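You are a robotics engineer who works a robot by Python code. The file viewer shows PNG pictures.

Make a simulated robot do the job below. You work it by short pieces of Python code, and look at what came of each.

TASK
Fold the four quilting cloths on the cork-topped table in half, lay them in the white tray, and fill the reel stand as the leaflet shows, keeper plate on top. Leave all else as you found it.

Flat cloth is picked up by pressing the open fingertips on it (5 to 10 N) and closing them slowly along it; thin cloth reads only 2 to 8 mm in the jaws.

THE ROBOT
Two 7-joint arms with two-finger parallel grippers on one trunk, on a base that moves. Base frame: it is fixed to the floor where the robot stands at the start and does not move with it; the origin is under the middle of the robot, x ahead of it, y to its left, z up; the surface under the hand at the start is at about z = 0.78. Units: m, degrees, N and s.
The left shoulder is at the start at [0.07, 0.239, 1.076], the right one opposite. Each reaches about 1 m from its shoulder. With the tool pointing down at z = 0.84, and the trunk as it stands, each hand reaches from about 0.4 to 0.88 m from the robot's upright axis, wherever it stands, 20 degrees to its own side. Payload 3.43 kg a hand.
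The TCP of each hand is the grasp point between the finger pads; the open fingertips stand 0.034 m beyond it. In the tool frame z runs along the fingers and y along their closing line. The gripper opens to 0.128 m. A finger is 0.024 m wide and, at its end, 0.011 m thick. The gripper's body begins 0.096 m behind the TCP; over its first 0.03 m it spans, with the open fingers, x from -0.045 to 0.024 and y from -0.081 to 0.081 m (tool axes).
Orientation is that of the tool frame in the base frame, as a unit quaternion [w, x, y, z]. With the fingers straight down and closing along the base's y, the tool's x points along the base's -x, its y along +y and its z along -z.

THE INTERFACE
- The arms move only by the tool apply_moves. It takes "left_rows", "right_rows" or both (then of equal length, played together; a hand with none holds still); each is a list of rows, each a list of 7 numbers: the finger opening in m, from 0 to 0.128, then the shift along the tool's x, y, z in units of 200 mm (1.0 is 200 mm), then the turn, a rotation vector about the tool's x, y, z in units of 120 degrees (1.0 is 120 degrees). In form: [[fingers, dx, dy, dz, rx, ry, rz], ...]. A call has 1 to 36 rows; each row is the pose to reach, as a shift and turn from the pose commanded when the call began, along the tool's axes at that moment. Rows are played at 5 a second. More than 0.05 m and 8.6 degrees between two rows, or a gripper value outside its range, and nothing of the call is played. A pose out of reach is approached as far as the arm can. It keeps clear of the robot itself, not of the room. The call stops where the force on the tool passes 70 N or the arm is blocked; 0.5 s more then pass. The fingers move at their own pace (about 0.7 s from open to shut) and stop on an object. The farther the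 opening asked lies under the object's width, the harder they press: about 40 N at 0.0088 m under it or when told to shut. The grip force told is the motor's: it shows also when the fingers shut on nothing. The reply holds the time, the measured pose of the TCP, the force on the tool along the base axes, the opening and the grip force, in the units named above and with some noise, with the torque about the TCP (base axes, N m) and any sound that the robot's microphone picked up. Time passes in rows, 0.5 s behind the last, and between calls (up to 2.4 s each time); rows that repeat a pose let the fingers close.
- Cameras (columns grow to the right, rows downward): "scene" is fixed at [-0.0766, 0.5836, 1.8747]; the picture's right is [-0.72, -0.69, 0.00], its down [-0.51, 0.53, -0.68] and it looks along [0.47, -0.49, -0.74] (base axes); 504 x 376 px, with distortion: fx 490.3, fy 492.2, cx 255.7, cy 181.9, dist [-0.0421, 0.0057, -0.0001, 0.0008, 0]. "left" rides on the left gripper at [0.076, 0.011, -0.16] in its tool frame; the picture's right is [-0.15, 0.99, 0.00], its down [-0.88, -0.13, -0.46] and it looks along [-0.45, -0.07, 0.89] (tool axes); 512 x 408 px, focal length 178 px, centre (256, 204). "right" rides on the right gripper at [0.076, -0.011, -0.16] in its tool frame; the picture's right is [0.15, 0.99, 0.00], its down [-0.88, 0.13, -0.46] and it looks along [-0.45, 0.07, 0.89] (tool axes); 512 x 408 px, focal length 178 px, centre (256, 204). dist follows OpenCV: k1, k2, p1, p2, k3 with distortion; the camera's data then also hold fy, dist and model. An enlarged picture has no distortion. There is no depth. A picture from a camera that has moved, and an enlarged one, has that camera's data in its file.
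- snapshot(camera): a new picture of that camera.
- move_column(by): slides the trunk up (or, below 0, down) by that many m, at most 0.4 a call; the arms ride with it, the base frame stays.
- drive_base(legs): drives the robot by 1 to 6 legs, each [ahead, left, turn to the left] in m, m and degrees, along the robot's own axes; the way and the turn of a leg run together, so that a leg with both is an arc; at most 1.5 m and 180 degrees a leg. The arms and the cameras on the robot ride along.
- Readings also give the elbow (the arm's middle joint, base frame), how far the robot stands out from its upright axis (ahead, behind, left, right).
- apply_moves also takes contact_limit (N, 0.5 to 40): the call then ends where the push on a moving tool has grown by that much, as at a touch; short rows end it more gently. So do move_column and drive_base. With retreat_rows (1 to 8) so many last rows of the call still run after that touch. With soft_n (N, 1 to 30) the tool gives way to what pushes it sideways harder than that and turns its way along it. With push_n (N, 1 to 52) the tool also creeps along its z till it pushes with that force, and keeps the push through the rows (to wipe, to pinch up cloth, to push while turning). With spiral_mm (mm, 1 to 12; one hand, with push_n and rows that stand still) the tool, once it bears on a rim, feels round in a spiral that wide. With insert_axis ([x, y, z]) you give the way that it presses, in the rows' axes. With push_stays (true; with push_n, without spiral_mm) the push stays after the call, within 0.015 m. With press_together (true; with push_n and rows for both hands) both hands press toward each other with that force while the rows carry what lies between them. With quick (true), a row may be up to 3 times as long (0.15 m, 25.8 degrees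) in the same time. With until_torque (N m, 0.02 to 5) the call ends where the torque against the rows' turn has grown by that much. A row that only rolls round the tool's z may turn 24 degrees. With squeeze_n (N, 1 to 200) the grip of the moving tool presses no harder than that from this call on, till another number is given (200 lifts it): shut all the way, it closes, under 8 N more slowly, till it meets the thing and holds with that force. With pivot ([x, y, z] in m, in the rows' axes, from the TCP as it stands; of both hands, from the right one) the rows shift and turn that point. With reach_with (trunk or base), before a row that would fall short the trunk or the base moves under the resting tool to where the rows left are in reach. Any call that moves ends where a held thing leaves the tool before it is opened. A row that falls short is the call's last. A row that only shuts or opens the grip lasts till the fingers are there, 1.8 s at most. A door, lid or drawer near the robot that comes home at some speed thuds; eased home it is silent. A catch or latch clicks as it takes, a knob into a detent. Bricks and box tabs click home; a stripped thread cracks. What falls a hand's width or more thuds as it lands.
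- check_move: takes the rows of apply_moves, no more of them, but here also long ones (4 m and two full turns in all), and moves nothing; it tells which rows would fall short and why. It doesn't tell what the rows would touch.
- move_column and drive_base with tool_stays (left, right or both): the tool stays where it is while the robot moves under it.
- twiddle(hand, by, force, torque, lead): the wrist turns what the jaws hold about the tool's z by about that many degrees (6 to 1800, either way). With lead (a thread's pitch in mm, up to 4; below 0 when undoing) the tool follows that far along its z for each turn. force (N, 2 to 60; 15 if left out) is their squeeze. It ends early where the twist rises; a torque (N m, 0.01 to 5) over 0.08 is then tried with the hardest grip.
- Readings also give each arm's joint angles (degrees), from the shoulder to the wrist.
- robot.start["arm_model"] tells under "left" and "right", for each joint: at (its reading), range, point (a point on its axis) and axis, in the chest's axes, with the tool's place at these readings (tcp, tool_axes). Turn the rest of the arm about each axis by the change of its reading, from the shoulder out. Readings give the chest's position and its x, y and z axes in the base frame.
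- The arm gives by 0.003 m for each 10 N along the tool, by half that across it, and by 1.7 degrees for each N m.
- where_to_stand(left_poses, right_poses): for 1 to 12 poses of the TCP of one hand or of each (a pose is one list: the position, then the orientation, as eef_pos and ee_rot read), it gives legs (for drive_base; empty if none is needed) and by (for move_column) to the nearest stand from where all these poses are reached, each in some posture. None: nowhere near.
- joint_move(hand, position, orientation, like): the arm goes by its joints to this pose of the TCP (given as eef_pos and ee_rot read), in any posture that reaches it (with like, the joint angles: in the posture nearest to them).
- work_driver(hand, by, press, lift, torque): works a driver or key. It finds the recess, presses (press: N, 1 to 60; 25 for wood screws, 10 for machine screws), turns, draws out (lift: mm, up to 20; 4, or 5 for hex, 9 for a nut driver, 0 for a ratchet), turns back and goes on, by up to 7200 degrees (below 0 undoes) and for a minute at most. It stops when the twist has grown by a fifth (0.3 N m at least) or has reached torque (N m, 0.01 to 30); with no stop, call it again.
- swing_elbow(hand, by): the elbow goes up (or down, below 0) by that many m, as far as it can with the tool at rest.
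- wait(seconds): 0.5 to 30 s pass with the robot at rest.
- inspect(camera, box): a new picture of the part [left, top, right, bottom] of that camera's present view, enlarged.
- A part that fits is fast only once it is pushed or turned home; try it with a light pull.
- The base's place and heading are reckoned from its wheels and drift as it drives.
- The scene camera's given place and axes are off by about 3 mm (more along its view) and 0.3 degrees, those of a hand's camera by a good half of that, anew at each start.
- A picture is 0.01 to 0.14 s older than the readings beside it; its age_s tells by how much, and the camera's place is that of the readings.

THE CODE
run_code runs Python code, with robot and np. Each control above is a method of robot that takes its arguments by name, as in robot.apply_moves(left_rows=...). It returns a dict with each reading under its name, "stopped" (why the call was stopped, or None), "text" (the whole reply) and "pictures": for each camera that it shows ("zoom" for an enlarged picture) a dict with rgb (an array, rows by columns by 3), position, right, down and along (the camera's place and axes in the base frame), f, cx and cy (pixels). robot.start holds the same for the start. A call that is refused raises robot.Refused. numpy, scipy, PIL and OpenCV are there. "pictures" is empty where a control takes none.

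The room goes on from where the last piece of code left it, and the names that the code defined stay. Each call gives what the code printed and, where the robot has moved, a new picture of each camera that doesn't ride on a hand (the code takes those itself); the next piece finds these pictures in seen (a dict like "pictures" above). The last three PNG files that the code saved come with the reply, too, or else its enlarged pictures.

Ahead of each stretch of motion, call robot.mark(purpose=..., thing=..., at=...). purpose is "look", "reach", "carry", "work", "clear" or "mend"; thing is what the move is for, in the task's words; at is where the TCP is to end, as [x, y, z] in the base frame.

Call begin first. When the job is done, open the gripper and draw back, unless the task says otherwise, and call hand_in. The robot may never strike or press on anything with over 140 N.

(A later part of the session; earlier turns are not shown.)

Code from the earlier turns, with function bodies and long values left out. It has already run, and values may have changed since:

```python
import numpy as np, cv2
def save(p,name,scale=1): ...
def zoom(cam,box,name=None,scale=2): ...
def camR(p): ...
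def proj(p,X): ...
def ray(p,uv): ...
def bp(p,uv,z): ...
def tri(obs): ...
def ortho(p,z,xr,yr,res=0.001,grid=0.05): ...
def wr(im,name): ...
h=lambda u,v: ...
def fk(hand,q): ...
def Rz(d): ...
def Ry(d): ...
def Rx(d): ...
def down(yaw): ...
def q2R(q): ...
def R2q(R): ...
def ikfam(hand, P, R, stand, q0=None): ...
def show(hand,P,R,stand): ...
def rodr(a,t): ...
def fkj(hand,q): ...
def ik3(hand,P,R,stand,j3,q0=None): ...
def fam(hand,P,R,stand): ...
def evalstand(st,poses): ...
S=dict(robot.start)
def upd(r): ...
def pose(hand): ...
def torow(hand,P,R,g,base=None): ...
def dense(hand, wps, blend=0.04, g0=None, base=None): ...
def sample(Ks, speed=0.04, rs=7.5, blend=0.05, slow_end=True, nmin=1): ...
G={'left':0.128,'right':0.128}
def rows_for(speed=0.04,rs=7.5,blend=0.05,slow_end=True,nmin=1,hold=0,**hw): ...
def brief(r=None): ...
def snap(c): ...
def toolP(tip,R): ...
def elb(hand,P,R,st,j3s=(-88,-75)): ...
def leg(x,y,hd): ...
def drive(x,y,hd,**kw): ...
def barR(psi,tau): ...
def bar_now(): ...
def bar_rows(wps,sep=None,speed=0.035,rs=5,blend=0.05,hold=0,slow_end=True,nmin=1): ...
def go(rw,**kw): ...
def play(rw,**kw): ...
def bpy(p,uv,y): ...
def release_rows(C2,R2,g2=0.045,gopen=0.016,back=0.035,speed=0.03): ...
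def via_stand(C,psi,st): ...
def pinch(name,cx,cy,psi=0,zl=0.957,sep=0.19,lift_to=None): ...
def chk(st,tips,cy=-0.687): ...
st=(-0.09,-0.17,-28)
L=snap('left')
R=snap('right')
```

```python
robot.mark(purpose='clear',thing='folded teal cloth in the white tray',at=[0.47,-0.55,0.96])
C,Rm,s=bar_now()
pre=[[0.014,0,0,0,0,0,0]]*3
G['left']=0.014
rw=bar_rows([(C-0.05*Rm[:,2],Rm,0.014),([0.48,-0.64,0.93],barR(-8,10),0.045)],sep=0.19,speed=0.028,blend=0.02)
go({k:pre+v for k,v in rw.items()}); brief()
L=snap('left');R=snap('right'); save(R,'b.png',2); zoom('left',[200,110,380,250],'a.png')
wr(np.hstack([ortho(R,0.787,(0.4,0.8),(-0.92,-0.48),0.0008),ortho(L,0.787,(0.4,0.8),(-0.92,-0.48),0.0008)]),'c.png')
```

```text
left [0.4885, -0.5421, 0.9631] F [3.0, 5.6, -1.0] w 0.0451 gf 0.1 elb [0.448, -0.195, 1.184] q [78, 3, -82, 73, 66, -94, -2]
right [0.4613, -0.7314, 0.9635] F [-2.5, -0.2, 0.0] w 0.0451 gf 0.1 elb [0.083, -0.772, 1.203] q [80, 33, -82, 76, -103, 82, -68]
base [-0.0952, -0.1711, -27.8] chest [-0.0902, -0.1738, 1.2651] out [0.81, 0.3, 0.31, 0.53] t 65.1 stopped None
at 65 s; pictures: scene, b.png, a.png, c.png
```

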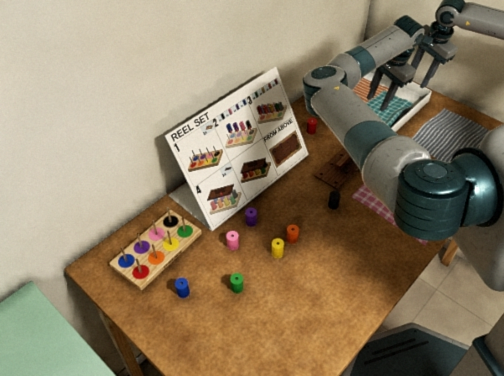

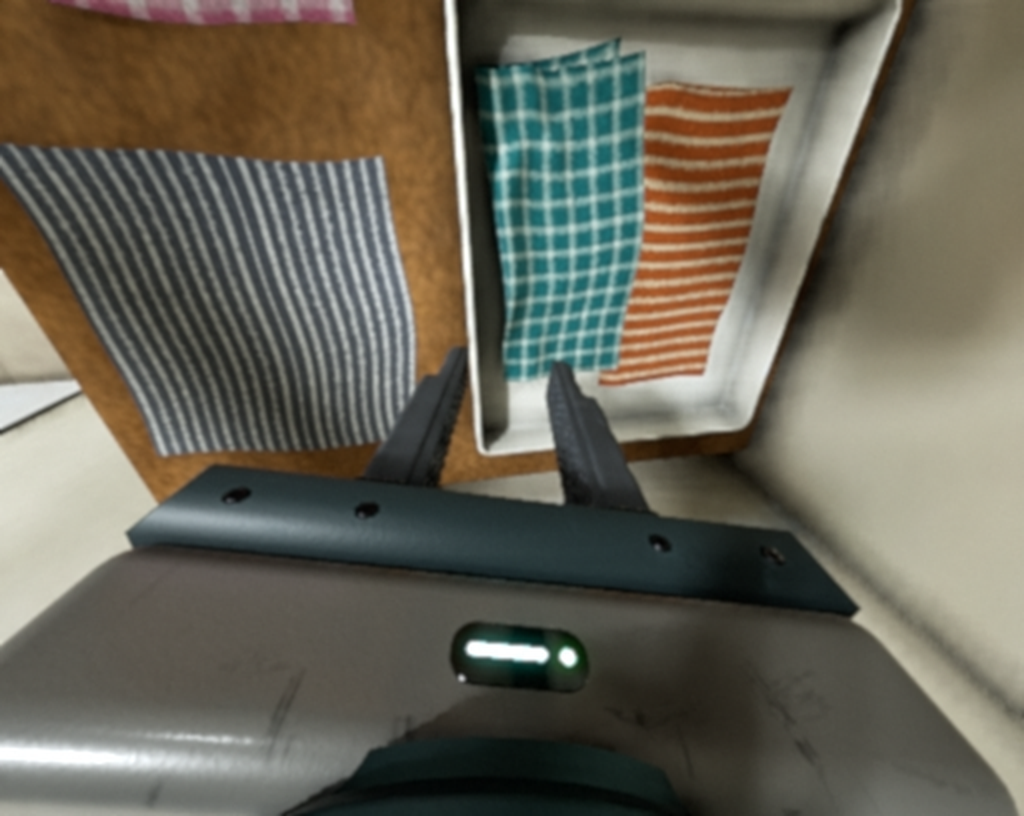

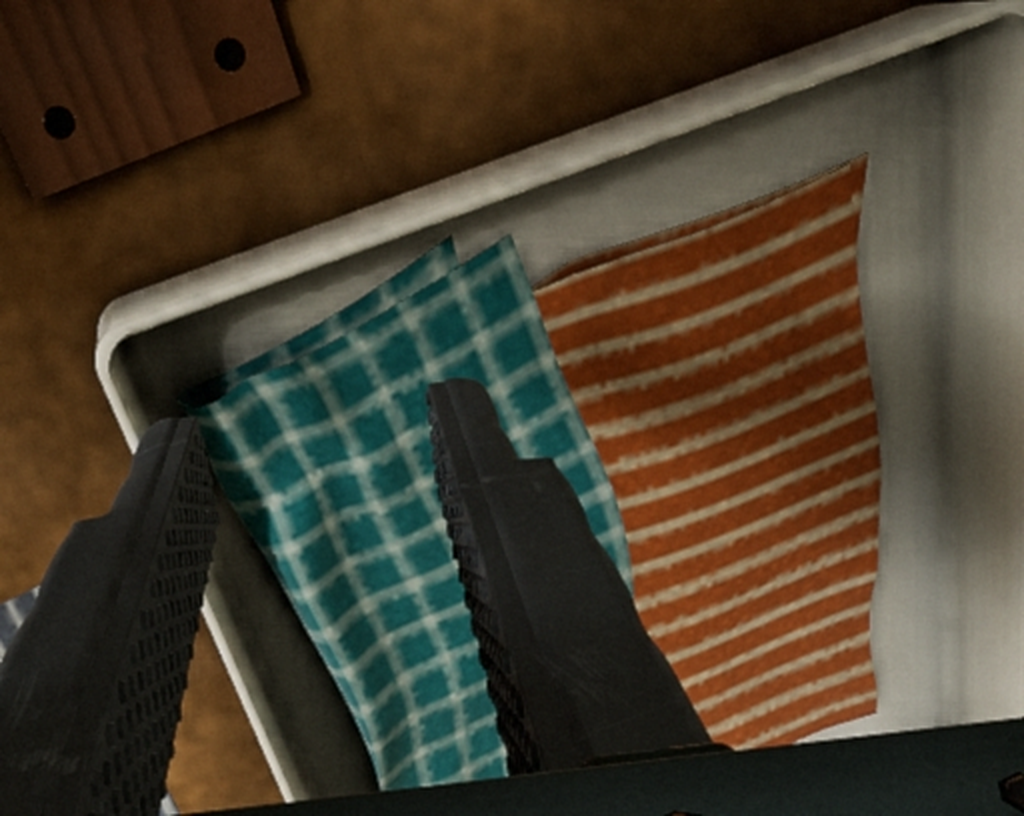

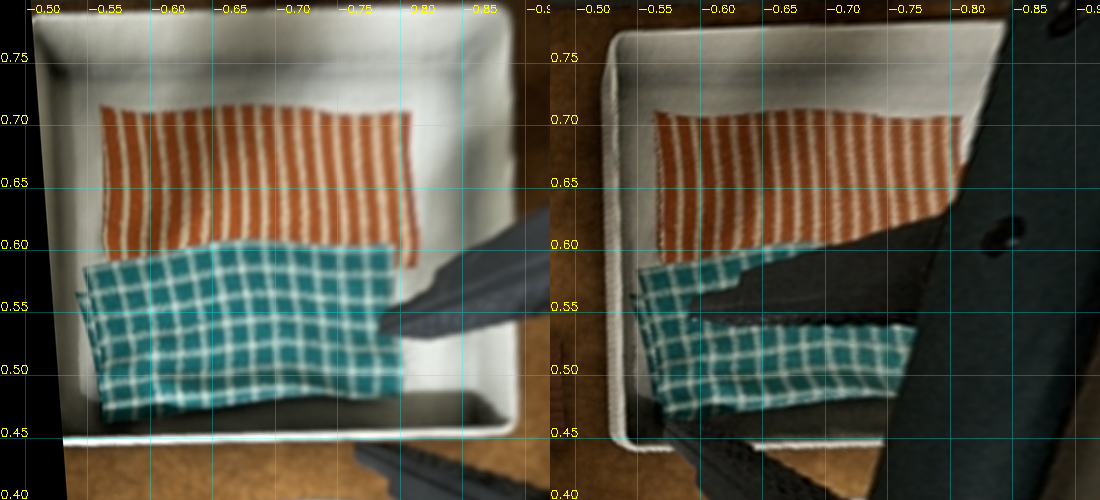

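```python
z=zoom('right',[235,140,335,215],'a.png'); zoom('scene',[350,70,435,135],'b.png')
print([bp(R,h(*uv),0.781).round(4).tolist() for uv in ((383,156),(160,456),(354,23))])
wr(ortho(R,0.781,(0.05,0.8),(-1.0,-0.45),0.001),'c.png')
```

```text
[[0.392, -0.614, 0.781], [0.1427, -0.864, 0.781], [0.3849, -0.5431, 0.781]]
at 65 s; pictures: a.png, b.png, c.png
```

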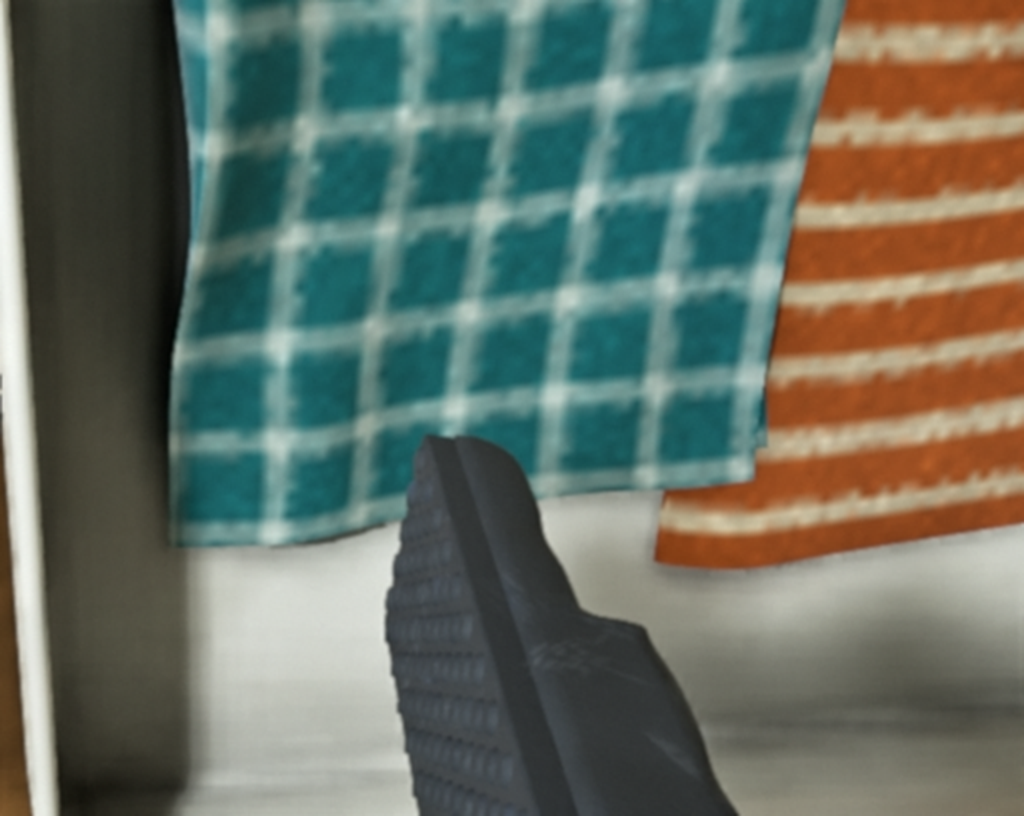

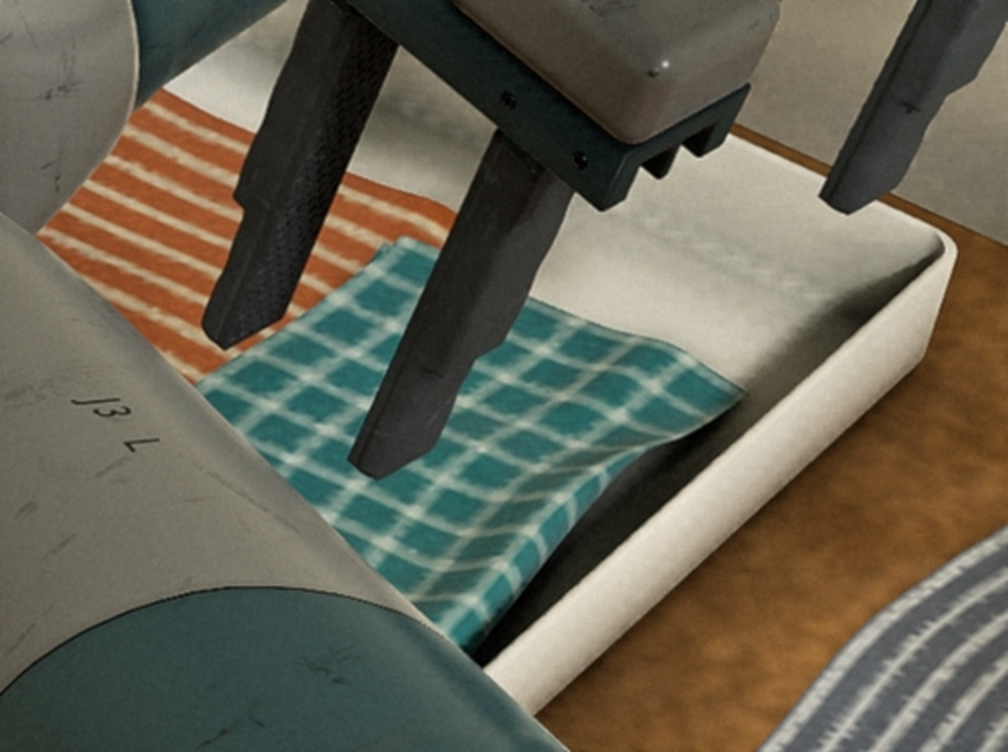

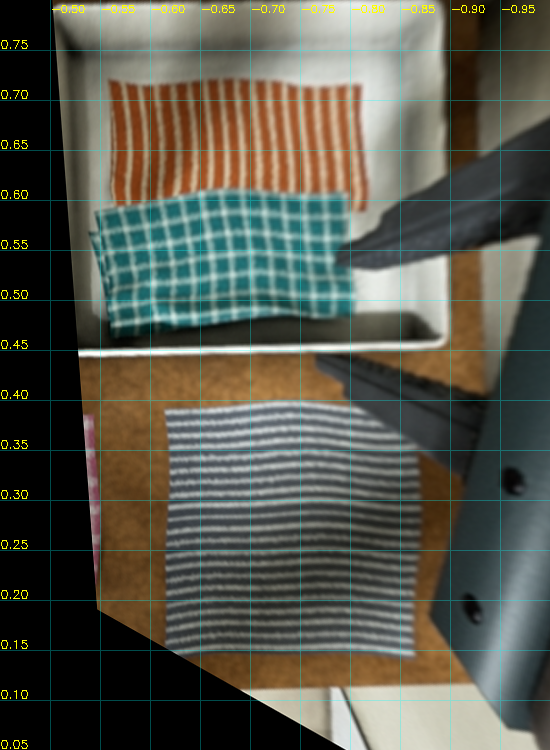

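```python
def chk2(st,tips):
    out=[]
    for x,y,z,tau in tips:
        R_=barR(0,tau)
        a=elb('left',toolP([x,y+0.095,z],R_),R_,(*st,1.266),(-95,-82)); b=elb('right',toolP([x,y-0.095,z],R_),R_,(*st,1.266),(-88,-76))
        out.append(None if a is None or b is None else (round(float(b[0]),2),int(a[1]),int(b[1]),int(a[2][1])))
    return out
tips=[(0.26,-0.419,0.78,0),(0.26,-0.419,0.957,0),(0.268,-0.74,0.78,0),(0.268,-0.74,0.957,0),(0.63,-0.687,0.92,27),(0.52,-0.687,0.8,27),(0.70,-0.687,0.92,30)]
for st in [(-0.095,-0.171,-28),(-0.095,-0.171,-35),(-0.06,-0.17,-35),(-0.06,-0.17,-40),(-0.13,-0.2,-38),(-0.15,-0.17,-40)]:
    print(st,chk2(st,tips))
rw=bar_rows([([0.26,-0.419,0.90],barR(0,0),0.045),([0.26,-0.419,0.787],barR(0,0),0.045)],sep=0.19); print(robot.check_move(**rw)['text'])
rw=bar_rows([([0.268,-0.74,0.90],barR(0,0),0.045),([0.268,-0.74,0.787],barR(0,0),0.045)],sep=0.19); print(robot.check_move(**rw)['text'])
```

```text
(-0.095, -0.171, -28) [(-0.76, 22, 28, 21), (-0.79, 12, 19, 19), (-0.82, 2, 42, -20), (-0.83, 5, 27, -17), (-0.66, 12, 24, -10), (-0.76, 13, 54, -9), None]
(-0.095, -0.171, -35) [(-0.74, 17, 27, 28), (-0.77, 7, 23, 26), (-0.8, 12, 40, -10), (-0.82, 14, 26, -8), None, (-0.72, 23, 42, 0), None]
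(-0.06, -0.17, -35) [(-0.75, 15, 26, 24), (-0.78, 5, 19, 21), (-0.81, 10, 40, -12), (-0.83, 12, 27, -10), (-0.66, 26, 24, 3), (-0.75, 23, 48, 0), None]
(-0.06, -0.17, -40) [(-0.74, 12, 25, 29), (-0.77, 1, 22, 26), (-0.79, 17, 39, -5), (-0.81, 18, 26, -4), None, (-0.72, 28, 40, 7), None]
(-0.13, -0.2, -38) [(-0.73, 15, 26, 37), (-0.77, 4, 22, 37), (-0.8, 22, 38, 0), (-0.83, 24, 26, 1), None, (-0.7, 33, 29, 9), None]
(-0.15, -0.17, -40) [(-0.7, 19, 28, 37), (-0.74, 8, 23, 38), (-0.75, 21, 39, -1), (-0.78, 24, 26, 0), None, None, None]
every row is in reach
every row is in reach
at 65 s; pictures: scene
```

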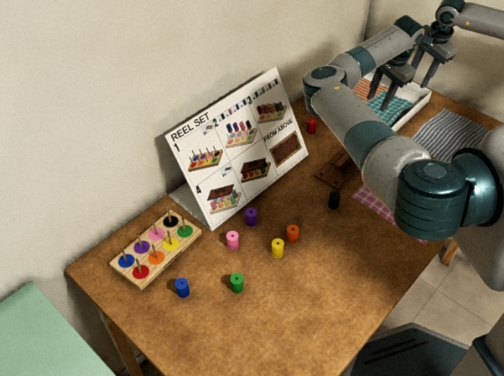

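```python
robot.mark(purpose='reach',thing='pink checked quilting cloth',at=[0.26,-0.324,0.815])
go(bar_rows([([0.26,-0.419,0.885],barR(0,0),0.045)],sep=0.19,speed=0.038)); brief()
L=snap('left');R=snap('right')
wr(np.hstack([ortho(L,0.781,(0.08,0.45),(-0.6,-0.22),0.0007),ortho(R,0.781,(0.08,0.45),(-0.62,-0.25),0.0007)]),'c.png'); save(L,'a.png',2); save(R,'b.png',2)
```

```text
left [0.259, -0.3251, 0.9191] F [2.5, 4.9, -1.0] w 0.0451 gf 0.1 elb [0.477, -0.068, 1.123] q [70, 20, -89, 130, 71, -98, 46]
right [0.2612, -0.5131, 0.9189] F [-1.5, 0.0, 0.4] w 0.0451 gf 0.0 elb [0.053, -0.78, 1.162] q [73, 37, -88, 123, -106, 91, -32]
base [-0.0952, -0.1711, -27.8] chest [-0.0912, -0.1726, 1.2655] out [0.54, 0.3, 0.42, 0.54] t 68.3 stopped None
at 68 s; pictures: scene, c.png, a.png, b.png
```

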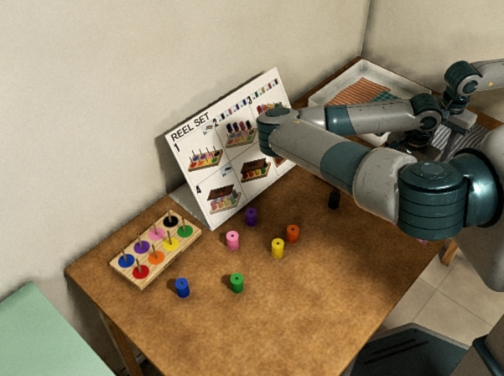

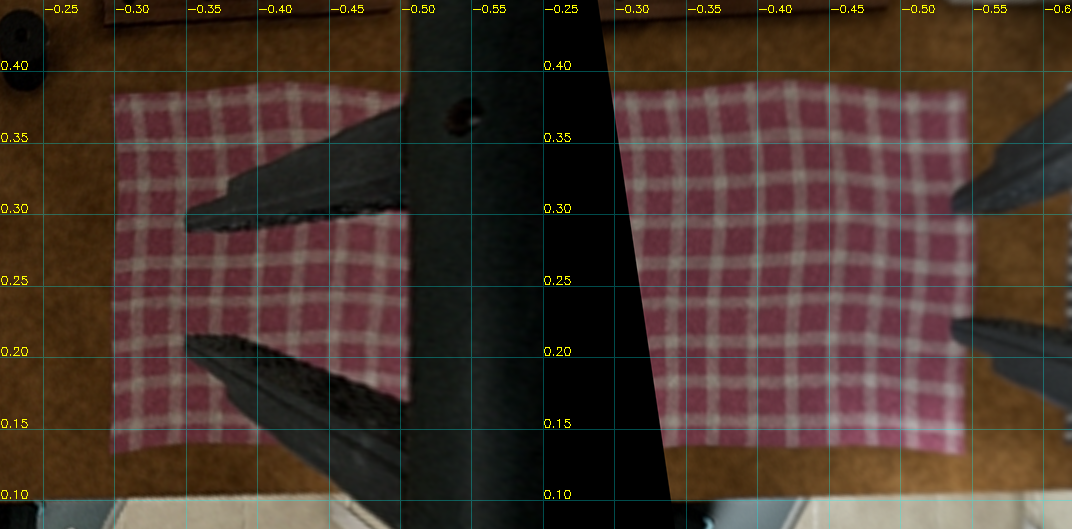

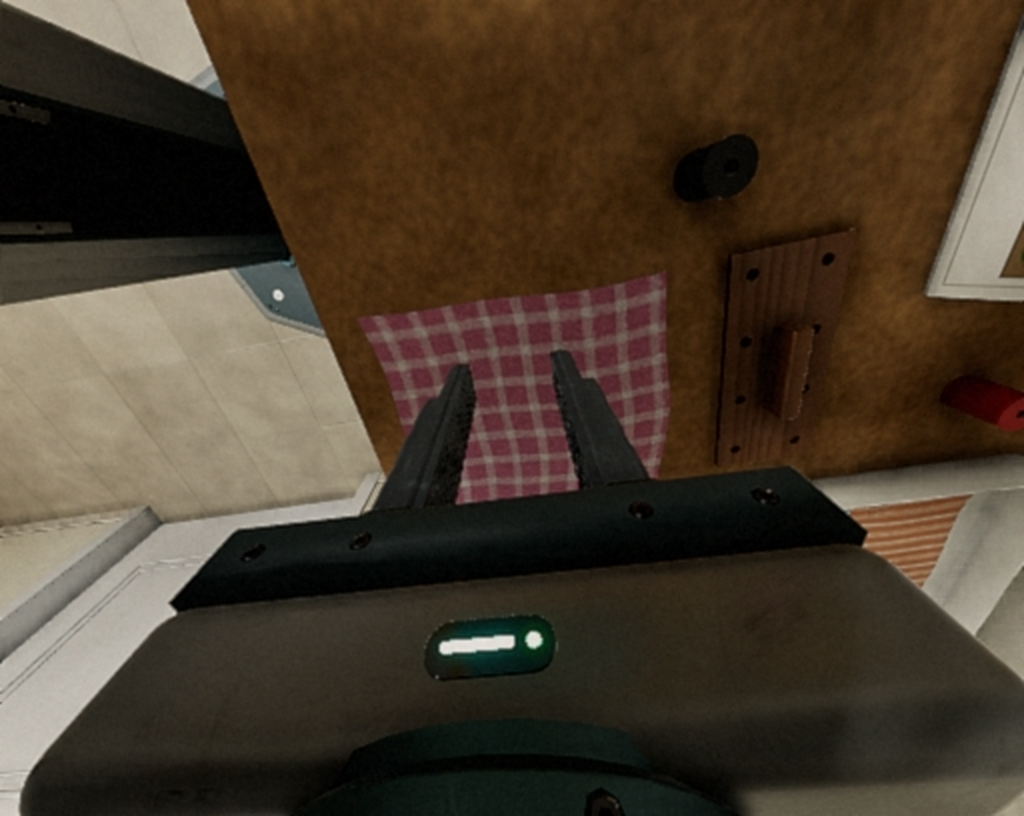

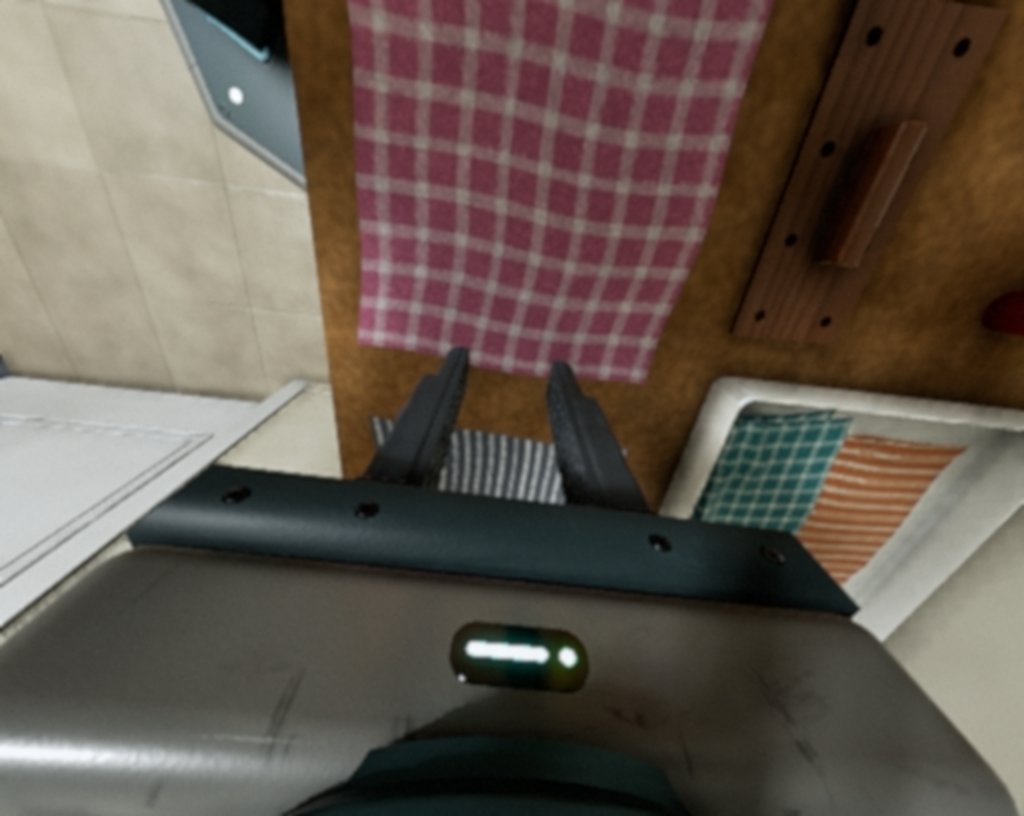

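```python
def pinch(name,cx,cy,psi=0,zl=0.957,sep=0.19):
    robot.mark(purpose='reach',thing=name,at=[cx,cy+sep/2,0.815])
    if not go(bar_rows([([cx,cy,0.787],barR(psi,0),0.045)],sep=sep,speed=0.035)): return False
    if S['stopped']: brief(); return False
    robot.mark(purpose='work',thing=name,at=[cx,cy+sep/2,zl+0.034])
    gs=[0.045]*5+list(np.arange(0.040,0.009,-0.005))+[0,0,0]
    rows=[[float(g),0,0,0,0,0,0] for g in gs]
    play(dict(left_rows=rows,right_rows=rows),push_n=7); brief()
    if S['stopped'] and 'held thing' in S['stopped']:
        rows=[[0,0,0,0,0,0,0]]*3; play(dict(left_rows=rows,right_rows=rows),push_n=7); brief()
    if S['stopped'] or min(S['left_gripper_width'],S['right_gripper_width'])<0.001: return False
    ok=go(bar_rows([([cx,cy,zl],barR(psi,0),0)],sep=sep,speed=0.025)); brief()
    return ok is not None
pinch('pink checked quilting cloth',0.262,-0.422)
zoom('right',[190,20,330,220],'a.png'); zoom('left',[200,125,300,215],'b.png')
```

```text
left [0.2618, -0.3273, 0.8153] F [1.9, 4.8, 5.9] w 0.0022 gf 9.8 elb [0.454, -0.05, 1.064] q [61, 21, -96, 122, 58, -91, 40]
right [0.2622, -0.5174, 0.8162] F [-2.6, -0.1, 7.2] w 0.0022 gf 5.3 elb [0.04, -0.766, 1.105] q [64, 36, -92, 116, -117, 84, -36]
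base [-0.0952, -0.1711, -27.8] chest [-0.0924, -0.1719, 1.2655] out [0.55, 0.3, 0.43, 0.53] t 79.7 stopped None
left [0.2622, -0.3264, 0.9881] F [2.2, 3.9, -1.2] w 0.0022 gf 9.5 elb [0.491, -0.082, 1.185] q [78, 20, -85, 132, 82, -98, 50]
right [0.2617, -0.5177, 0.988] F [-2.1, 1.2, -0.9] w 0.0022 gf 5.8 elb [0.057, -0.786, 1.198] q [78, 37, -82, 125, -97, 95, -31]
base [-0.0952, -0.1711, -27.8] chest [-0.0911, -0.1727, 1.2656] out [0.56, 0.3, 0.42, 0.55] t 82.1 stopped None
at 83 s; pictures: scene, a.png, b.png
```

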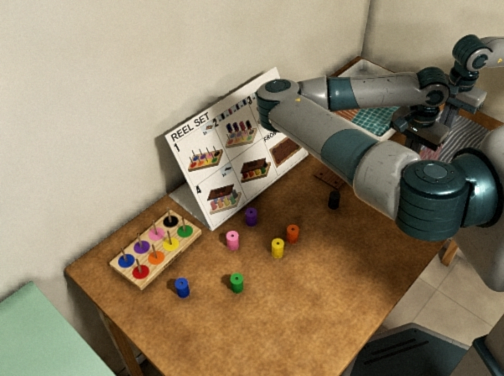

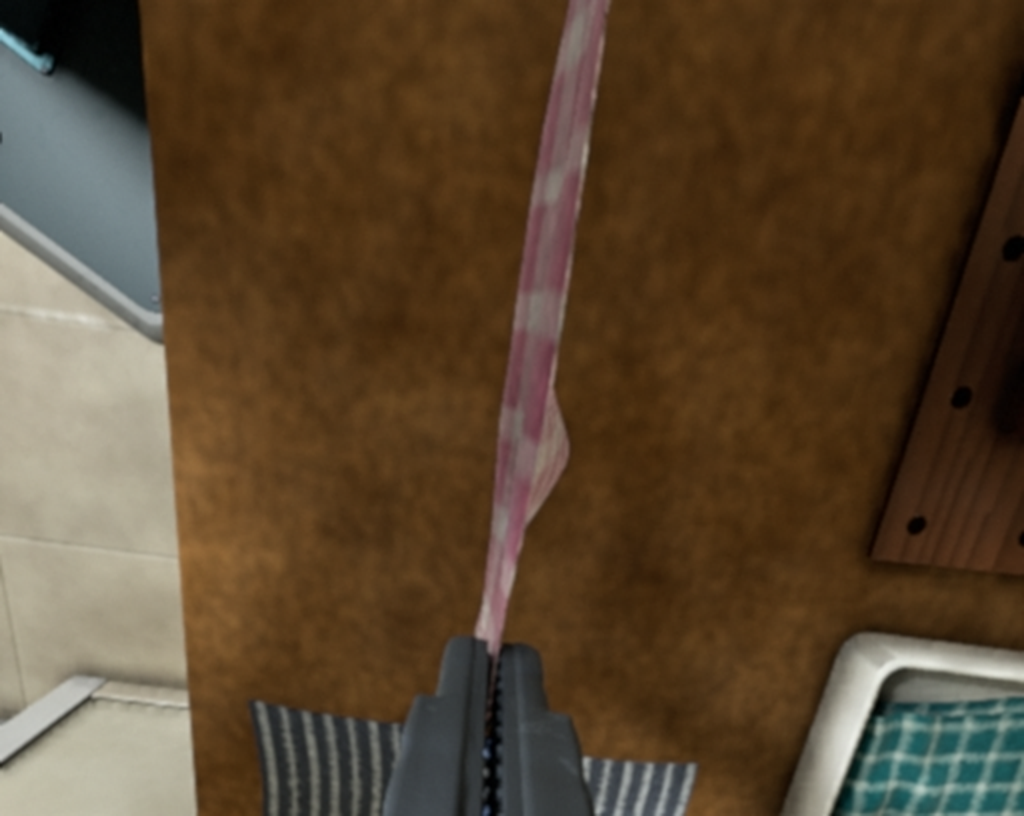

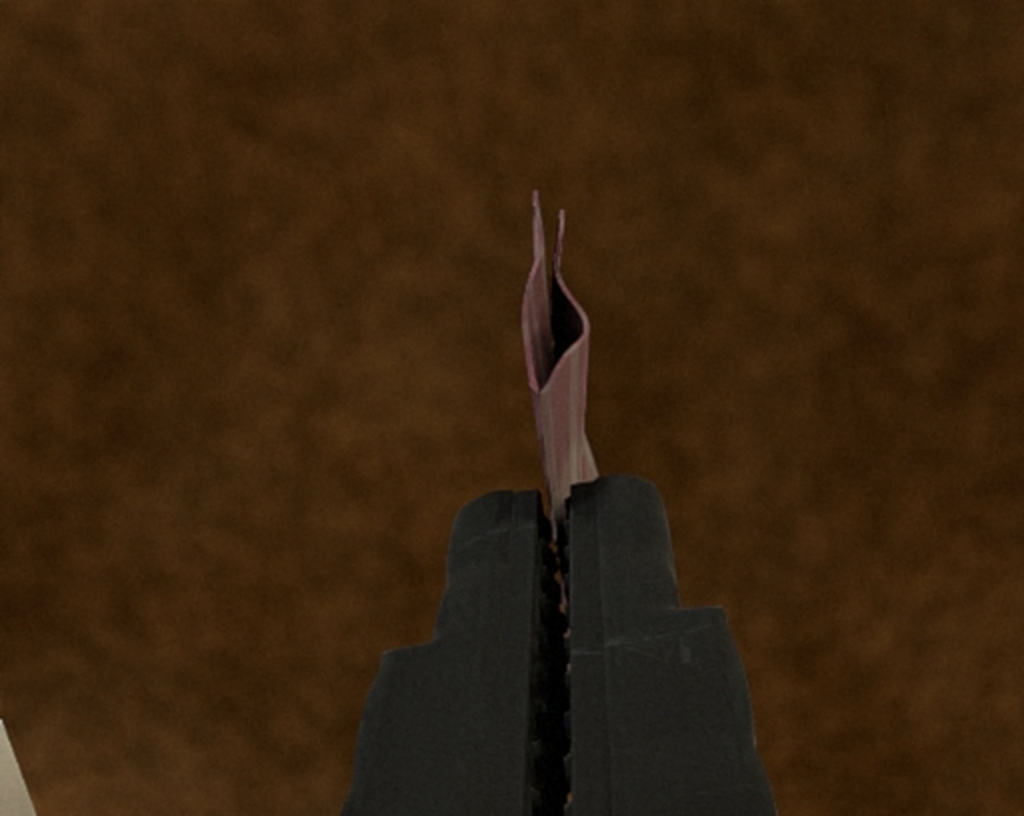

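```python
robot.mark(purpose='carry',thing='folded pink cloth to the white tray',at=[0.5,-0.59,0.84])
go(bar_rows([([0.52,-0.645,0.972],barR(0,18),0),([0.618,-0.687,0.93],barR(0,27),0)],speed=0.03)); brief()
L=snap('left');R=snap('right'); save(L,'a.png',2); save(R,'b.png',2)
```

```text
left [0.6018, -0.5924, 0.9601] F [2.8, 3.2, 0.1] w 0.0022 gf 10.3 elb [0.409, -0.262, 1.215] q [83, -7, -93, 46, 60, -80, -5]
right [0.6019, -0.7836, 0.962] F [-2.2, 2.2, 0.9] w 0.0022 gf 5.4 elb [0.159, -0.707, 1.19] q [78, 20, -75, 42, -102, 62, -98]
base [-0.0952, -0.1711, -27.8] chest [-0.0898, -0.1742, 1.2655] out [0.93, 0.3, 0.3, 0.43] t 87.6 stopped None
at 88 s; pictures: scene, a.png, b.png
```

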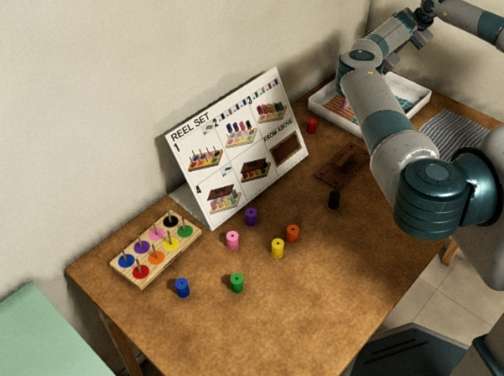

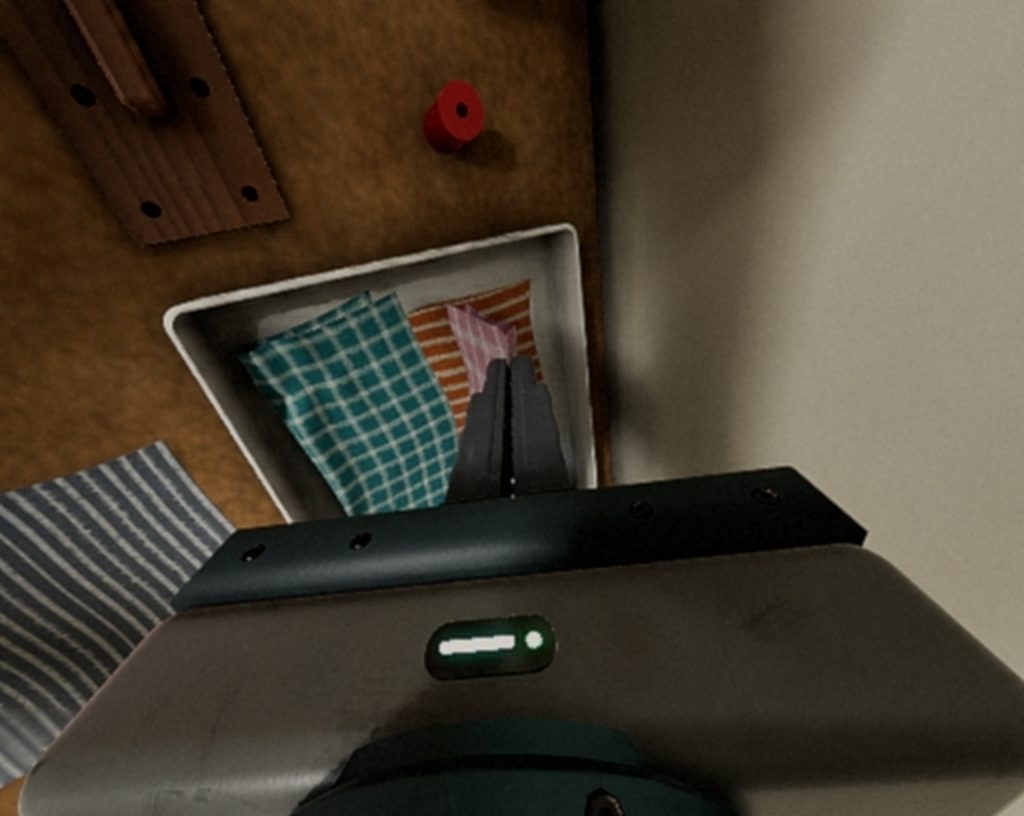

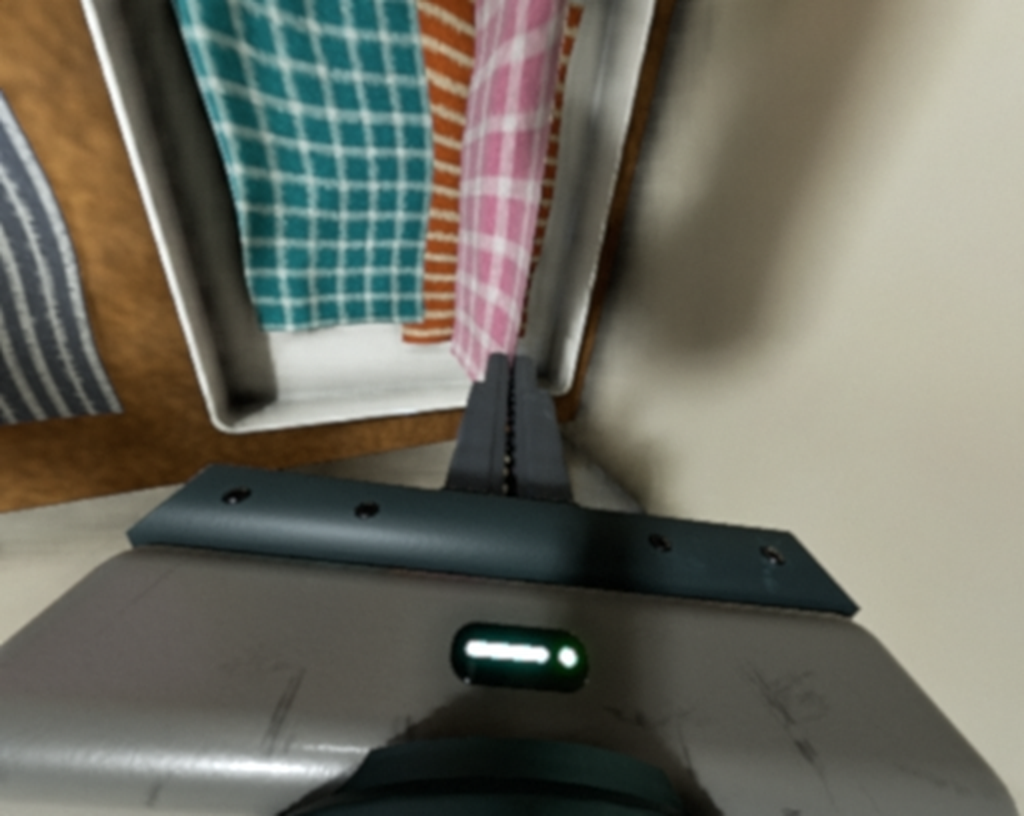

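```python
go(bar_rows([([0.615,-0.686,0.906],barR(0,27),0),([0.513,-0.686,0.811],barR(0,27),0)],speed=0.016,blend=0.015)); brief()
L=snap('left');R=snap('right'); save(L,'a.png',2); save(R,'b.png',2)
wr(np.hstack([ortho(R,0.793,(0.4,0.8),(-0.92,-0.48),0.0008),ortho(L,0.793,(0.4,0.8),(-0.92,-0.48),0.0008)]),'c.png')
```

```text
left [0.4982, -0.5896, 0.8404] F [1.9, 2.4, 0.6] w 0.0022 gf 9.3 elb [0.392, -0.2611, 1.148] q [75, -8, -101, 58, 54, -79, 13]
right [0.4972, -0.7813, 0.8412] F [-1.3, 3.1, 1.4] w 0.0022 gf 5.2 elb [0.054, -0.765, 1.121] q [66, 34, -78, 66, -110, 53, -86]
base [-0.0952, -0.1711, -27.8] chest [-0.0908, -0.1744, 1.2657] out [0.84, 0.3, 0.3, 0.54] t 91.4 stopped None
at 91 s; pictures: scene, a.png, b.png, c.png
```

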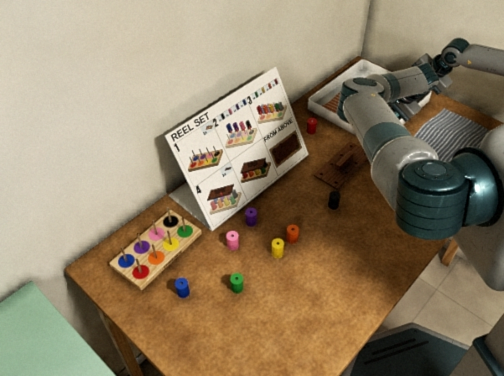

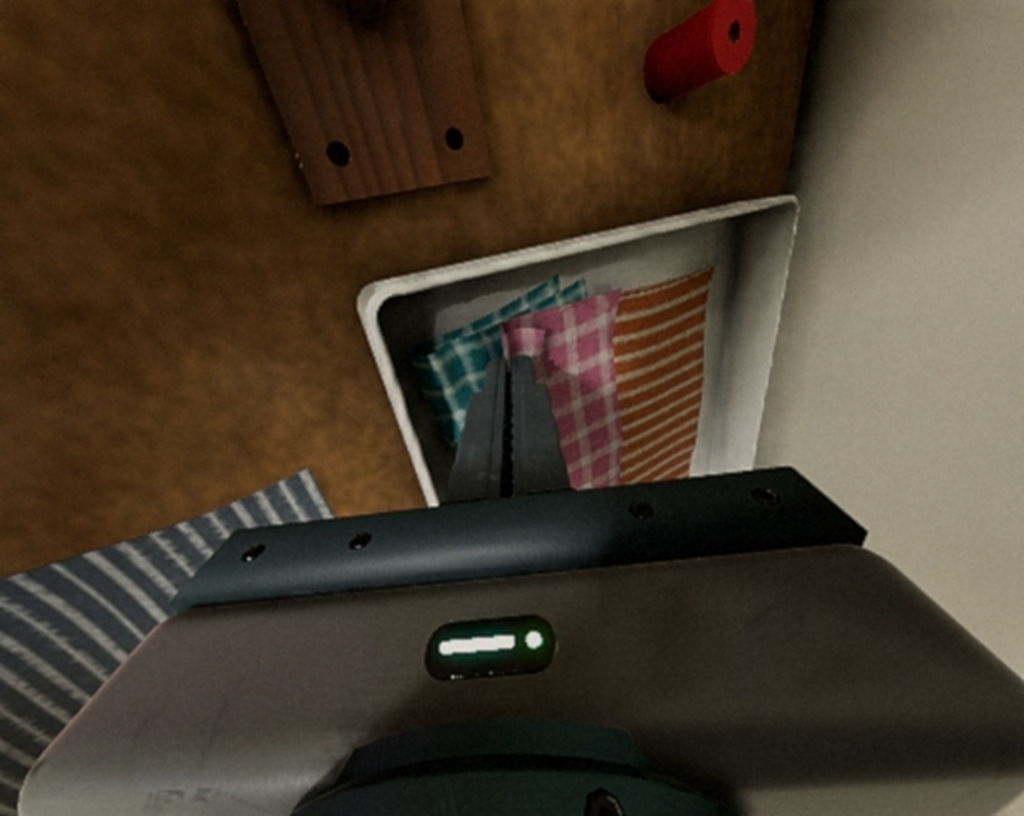

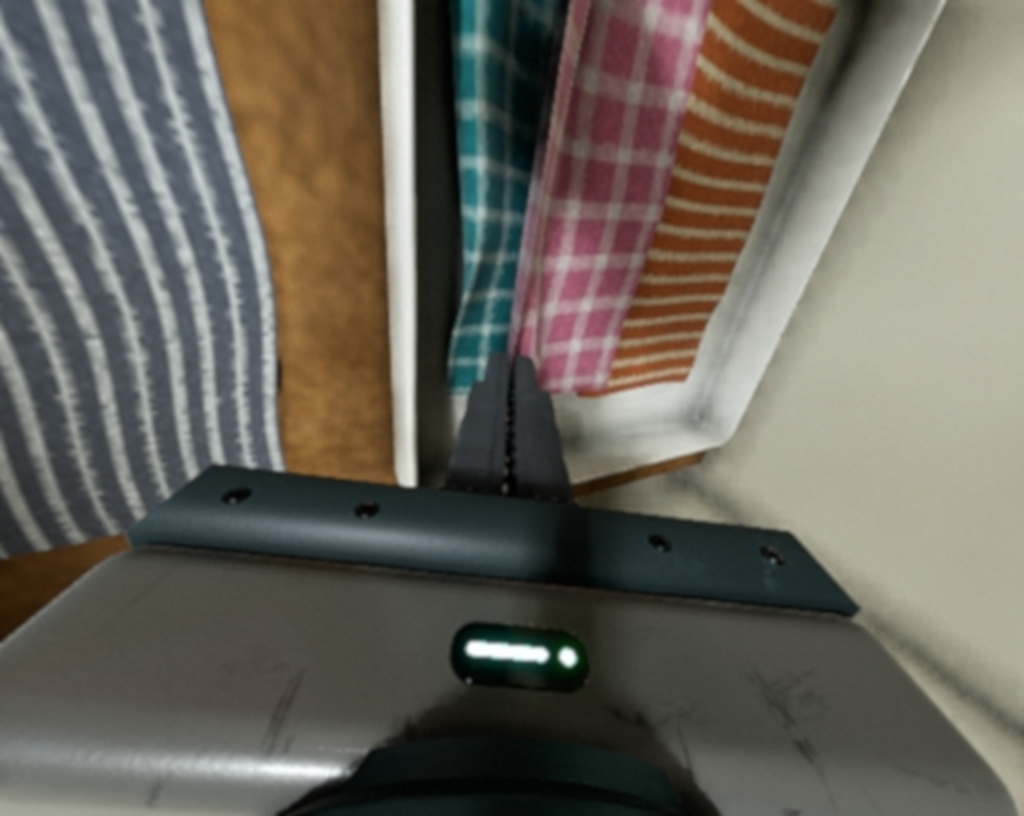

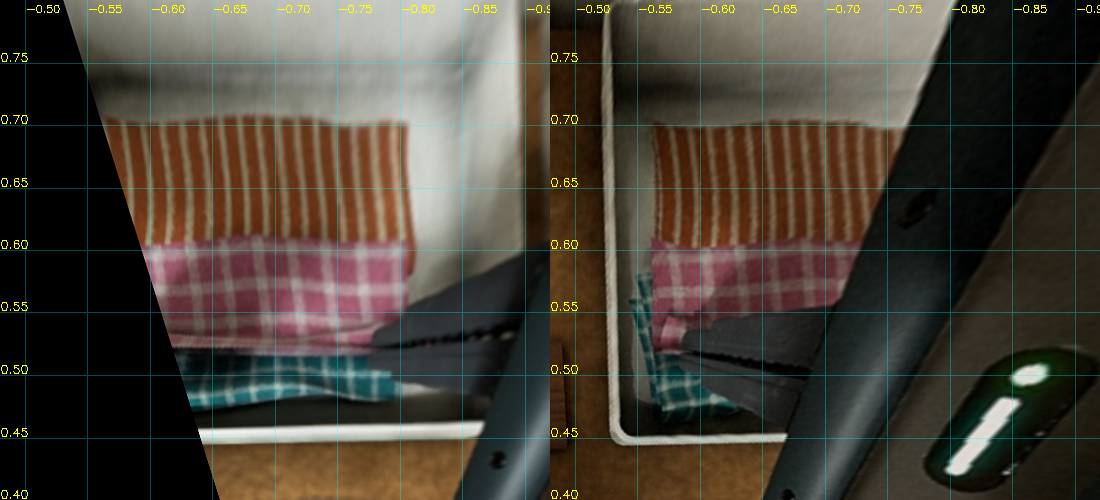

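```python
def release(C2,R2,back=0.05,g1=0.014,g2=0.045,sep=0.19):
    C,Rm,s=bar_now()
    pre=[[g1,0,0,0,0,0,0]]*2
    g=G['left']; G['left']=g1
    rw=bar_rows([(C-back*Rm[:,2],Rm,g1),(C2,R2,g2)],sep=sep,speed=0.028,blend=0.02)
    G['left']=g
    return go({k:pre+v for k,v in rw.items()})
st4=(-0.15,-0.17,-40)
C,psi=via_stand([0.268,-0.725,0.905],0,st4); print(C,psi)
robot.mark(purpose='clear',thing='folded pink cloth in the white tray',at=[float(C[0]),float(C[1])+0.095,0.94])
release(C,barR(psi,0)); brief()
L=snap('left');R=snap('right'); save(R,'b.png',2); zoom('left',[220,110,400,250],'a.png')
wr(np.hstack([ortho(R,0.793,(0.4,0.8),(-0.92,-0.48),0.0008),ortho(L,0.793,(0.4,0.8),(-0.92,-0.48),0.0008)]),'c.png')
```

```text
[ 0.43064511 -0.62523206  0.905     ] 12.2
left [0.4104, -0.5319, 0.9389] F [1.9, 3.7, -1.0] w 0.0463 gf 0.0 elb [0.446, -0.193, 1.172] q [77, 4, -84, 79, 76, -92, 24]
right [0.4512, -0.7187, 0.9392] F [-1.5, 0.4, -1.5] w 0.0463 gf 0.0 elb [0.112, -0.751, 1.198] q [80, 29, -84, 69, -99, 88, -90]
base [-0.0952, -0.1711, -27.8] chest [-0.0902, -0.1738, 1.2656] out [0.81, 0.3, 0.31, 0.5] t 95.1 stopped None
at 95 s; pictures: scene, b.png, a.png, c.png
```

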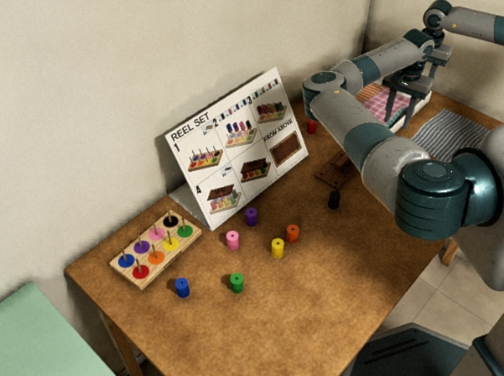

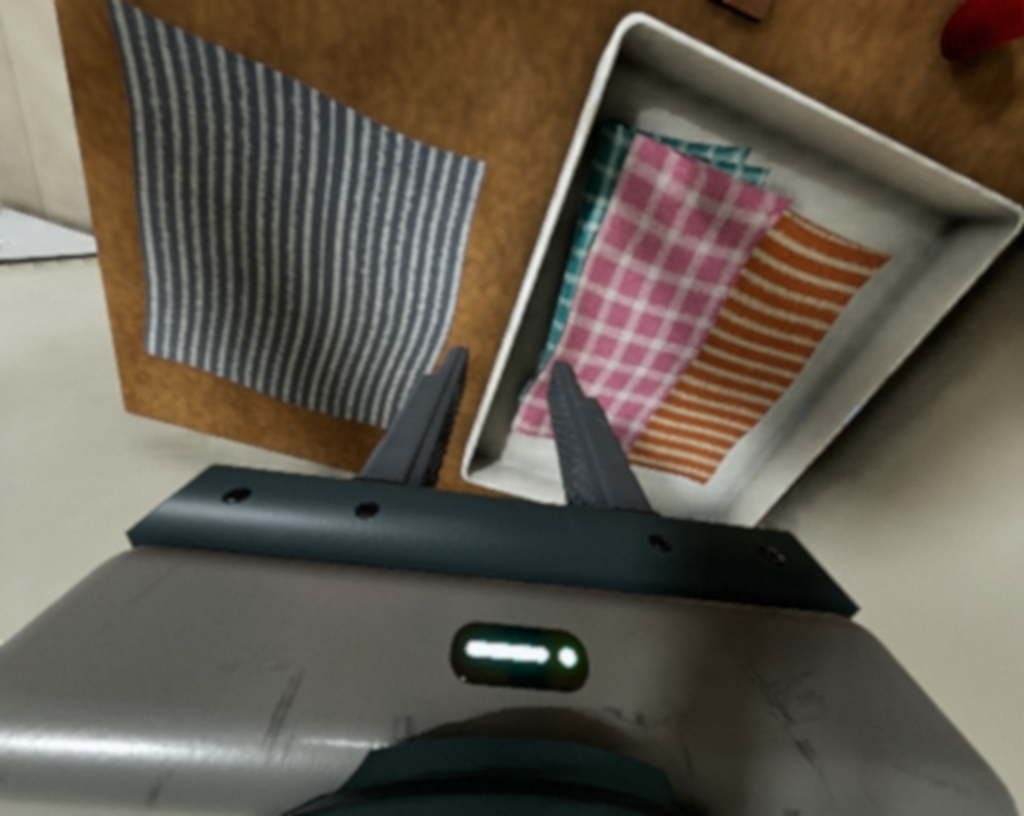

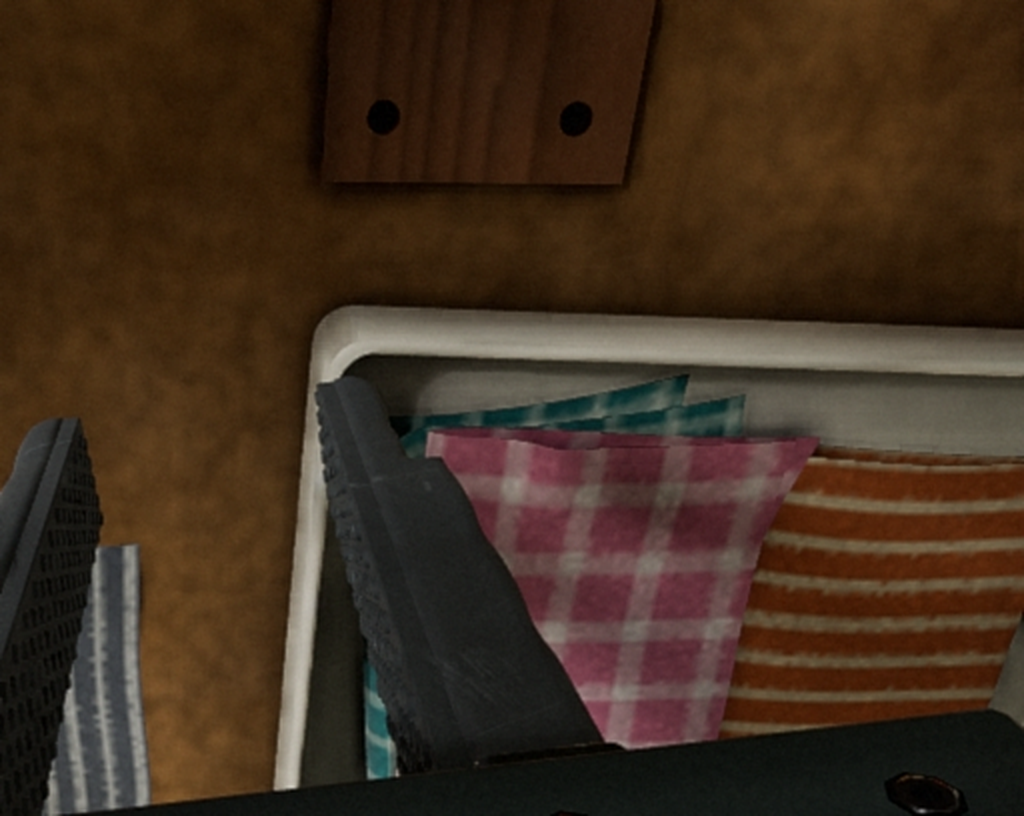

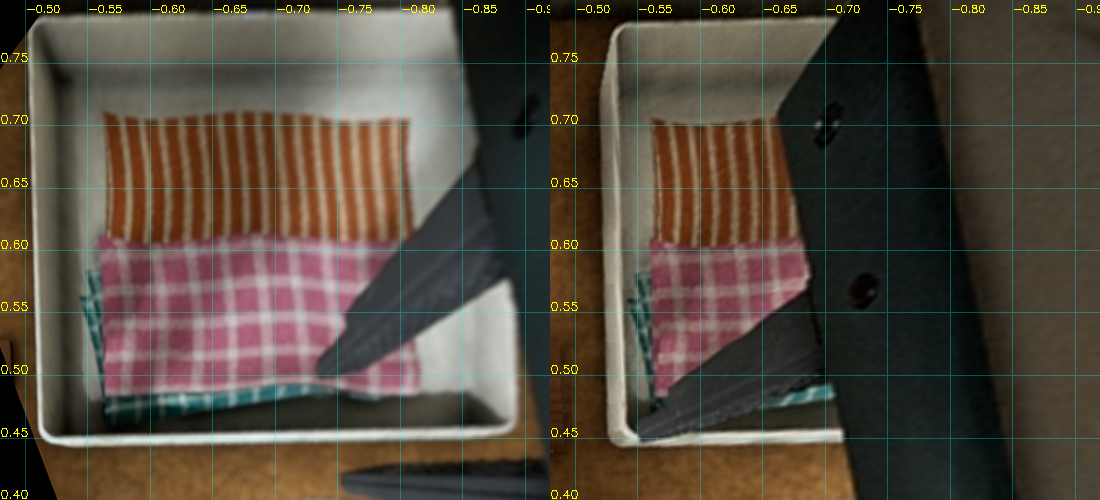

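```python
robot.mark(purpose='reach',thing='blue striped quilting cloth',at=[0.268,-0.645,0.815])
drive(*st4); brief()
L=snap('left');R=snap('right')
wr(np.hstack([ortho(L,0.781,(0.08,0.45),(-0.92,-0.55),0.0007),ortho(R,0.781,(0.08,0.45),(-0.98,-0.58),0.0007)]),'c.png'); save(L,'a.png',2); save(R,'b.png',2)
```

```text
left [0.2641, -0.632, 0.9396] F [3.3, 3.8, -1.0] w 0.0463 gf 0.1 elb [0.373, -0.308, 1.172] q [77, 4, -84, 79, 76, -92, 24]
right [0.2641, -0.823, 0.9398] F [-1.4, 0.6, -0.1] w 0.0463 gf 0.2 elb [-0.073, -0.781, 1.198] q [80, 29, -84, 69, -99, 88, -90]
base [-0.1529, -0.1703, -40.3] chest [-0.1478, -0.1743, 1.2656] out [0.8, 0.3, 0.31, 0.5] t 96.7 stopped None
at 97 s; pictures: scene, c.png, a.png, b.png
```

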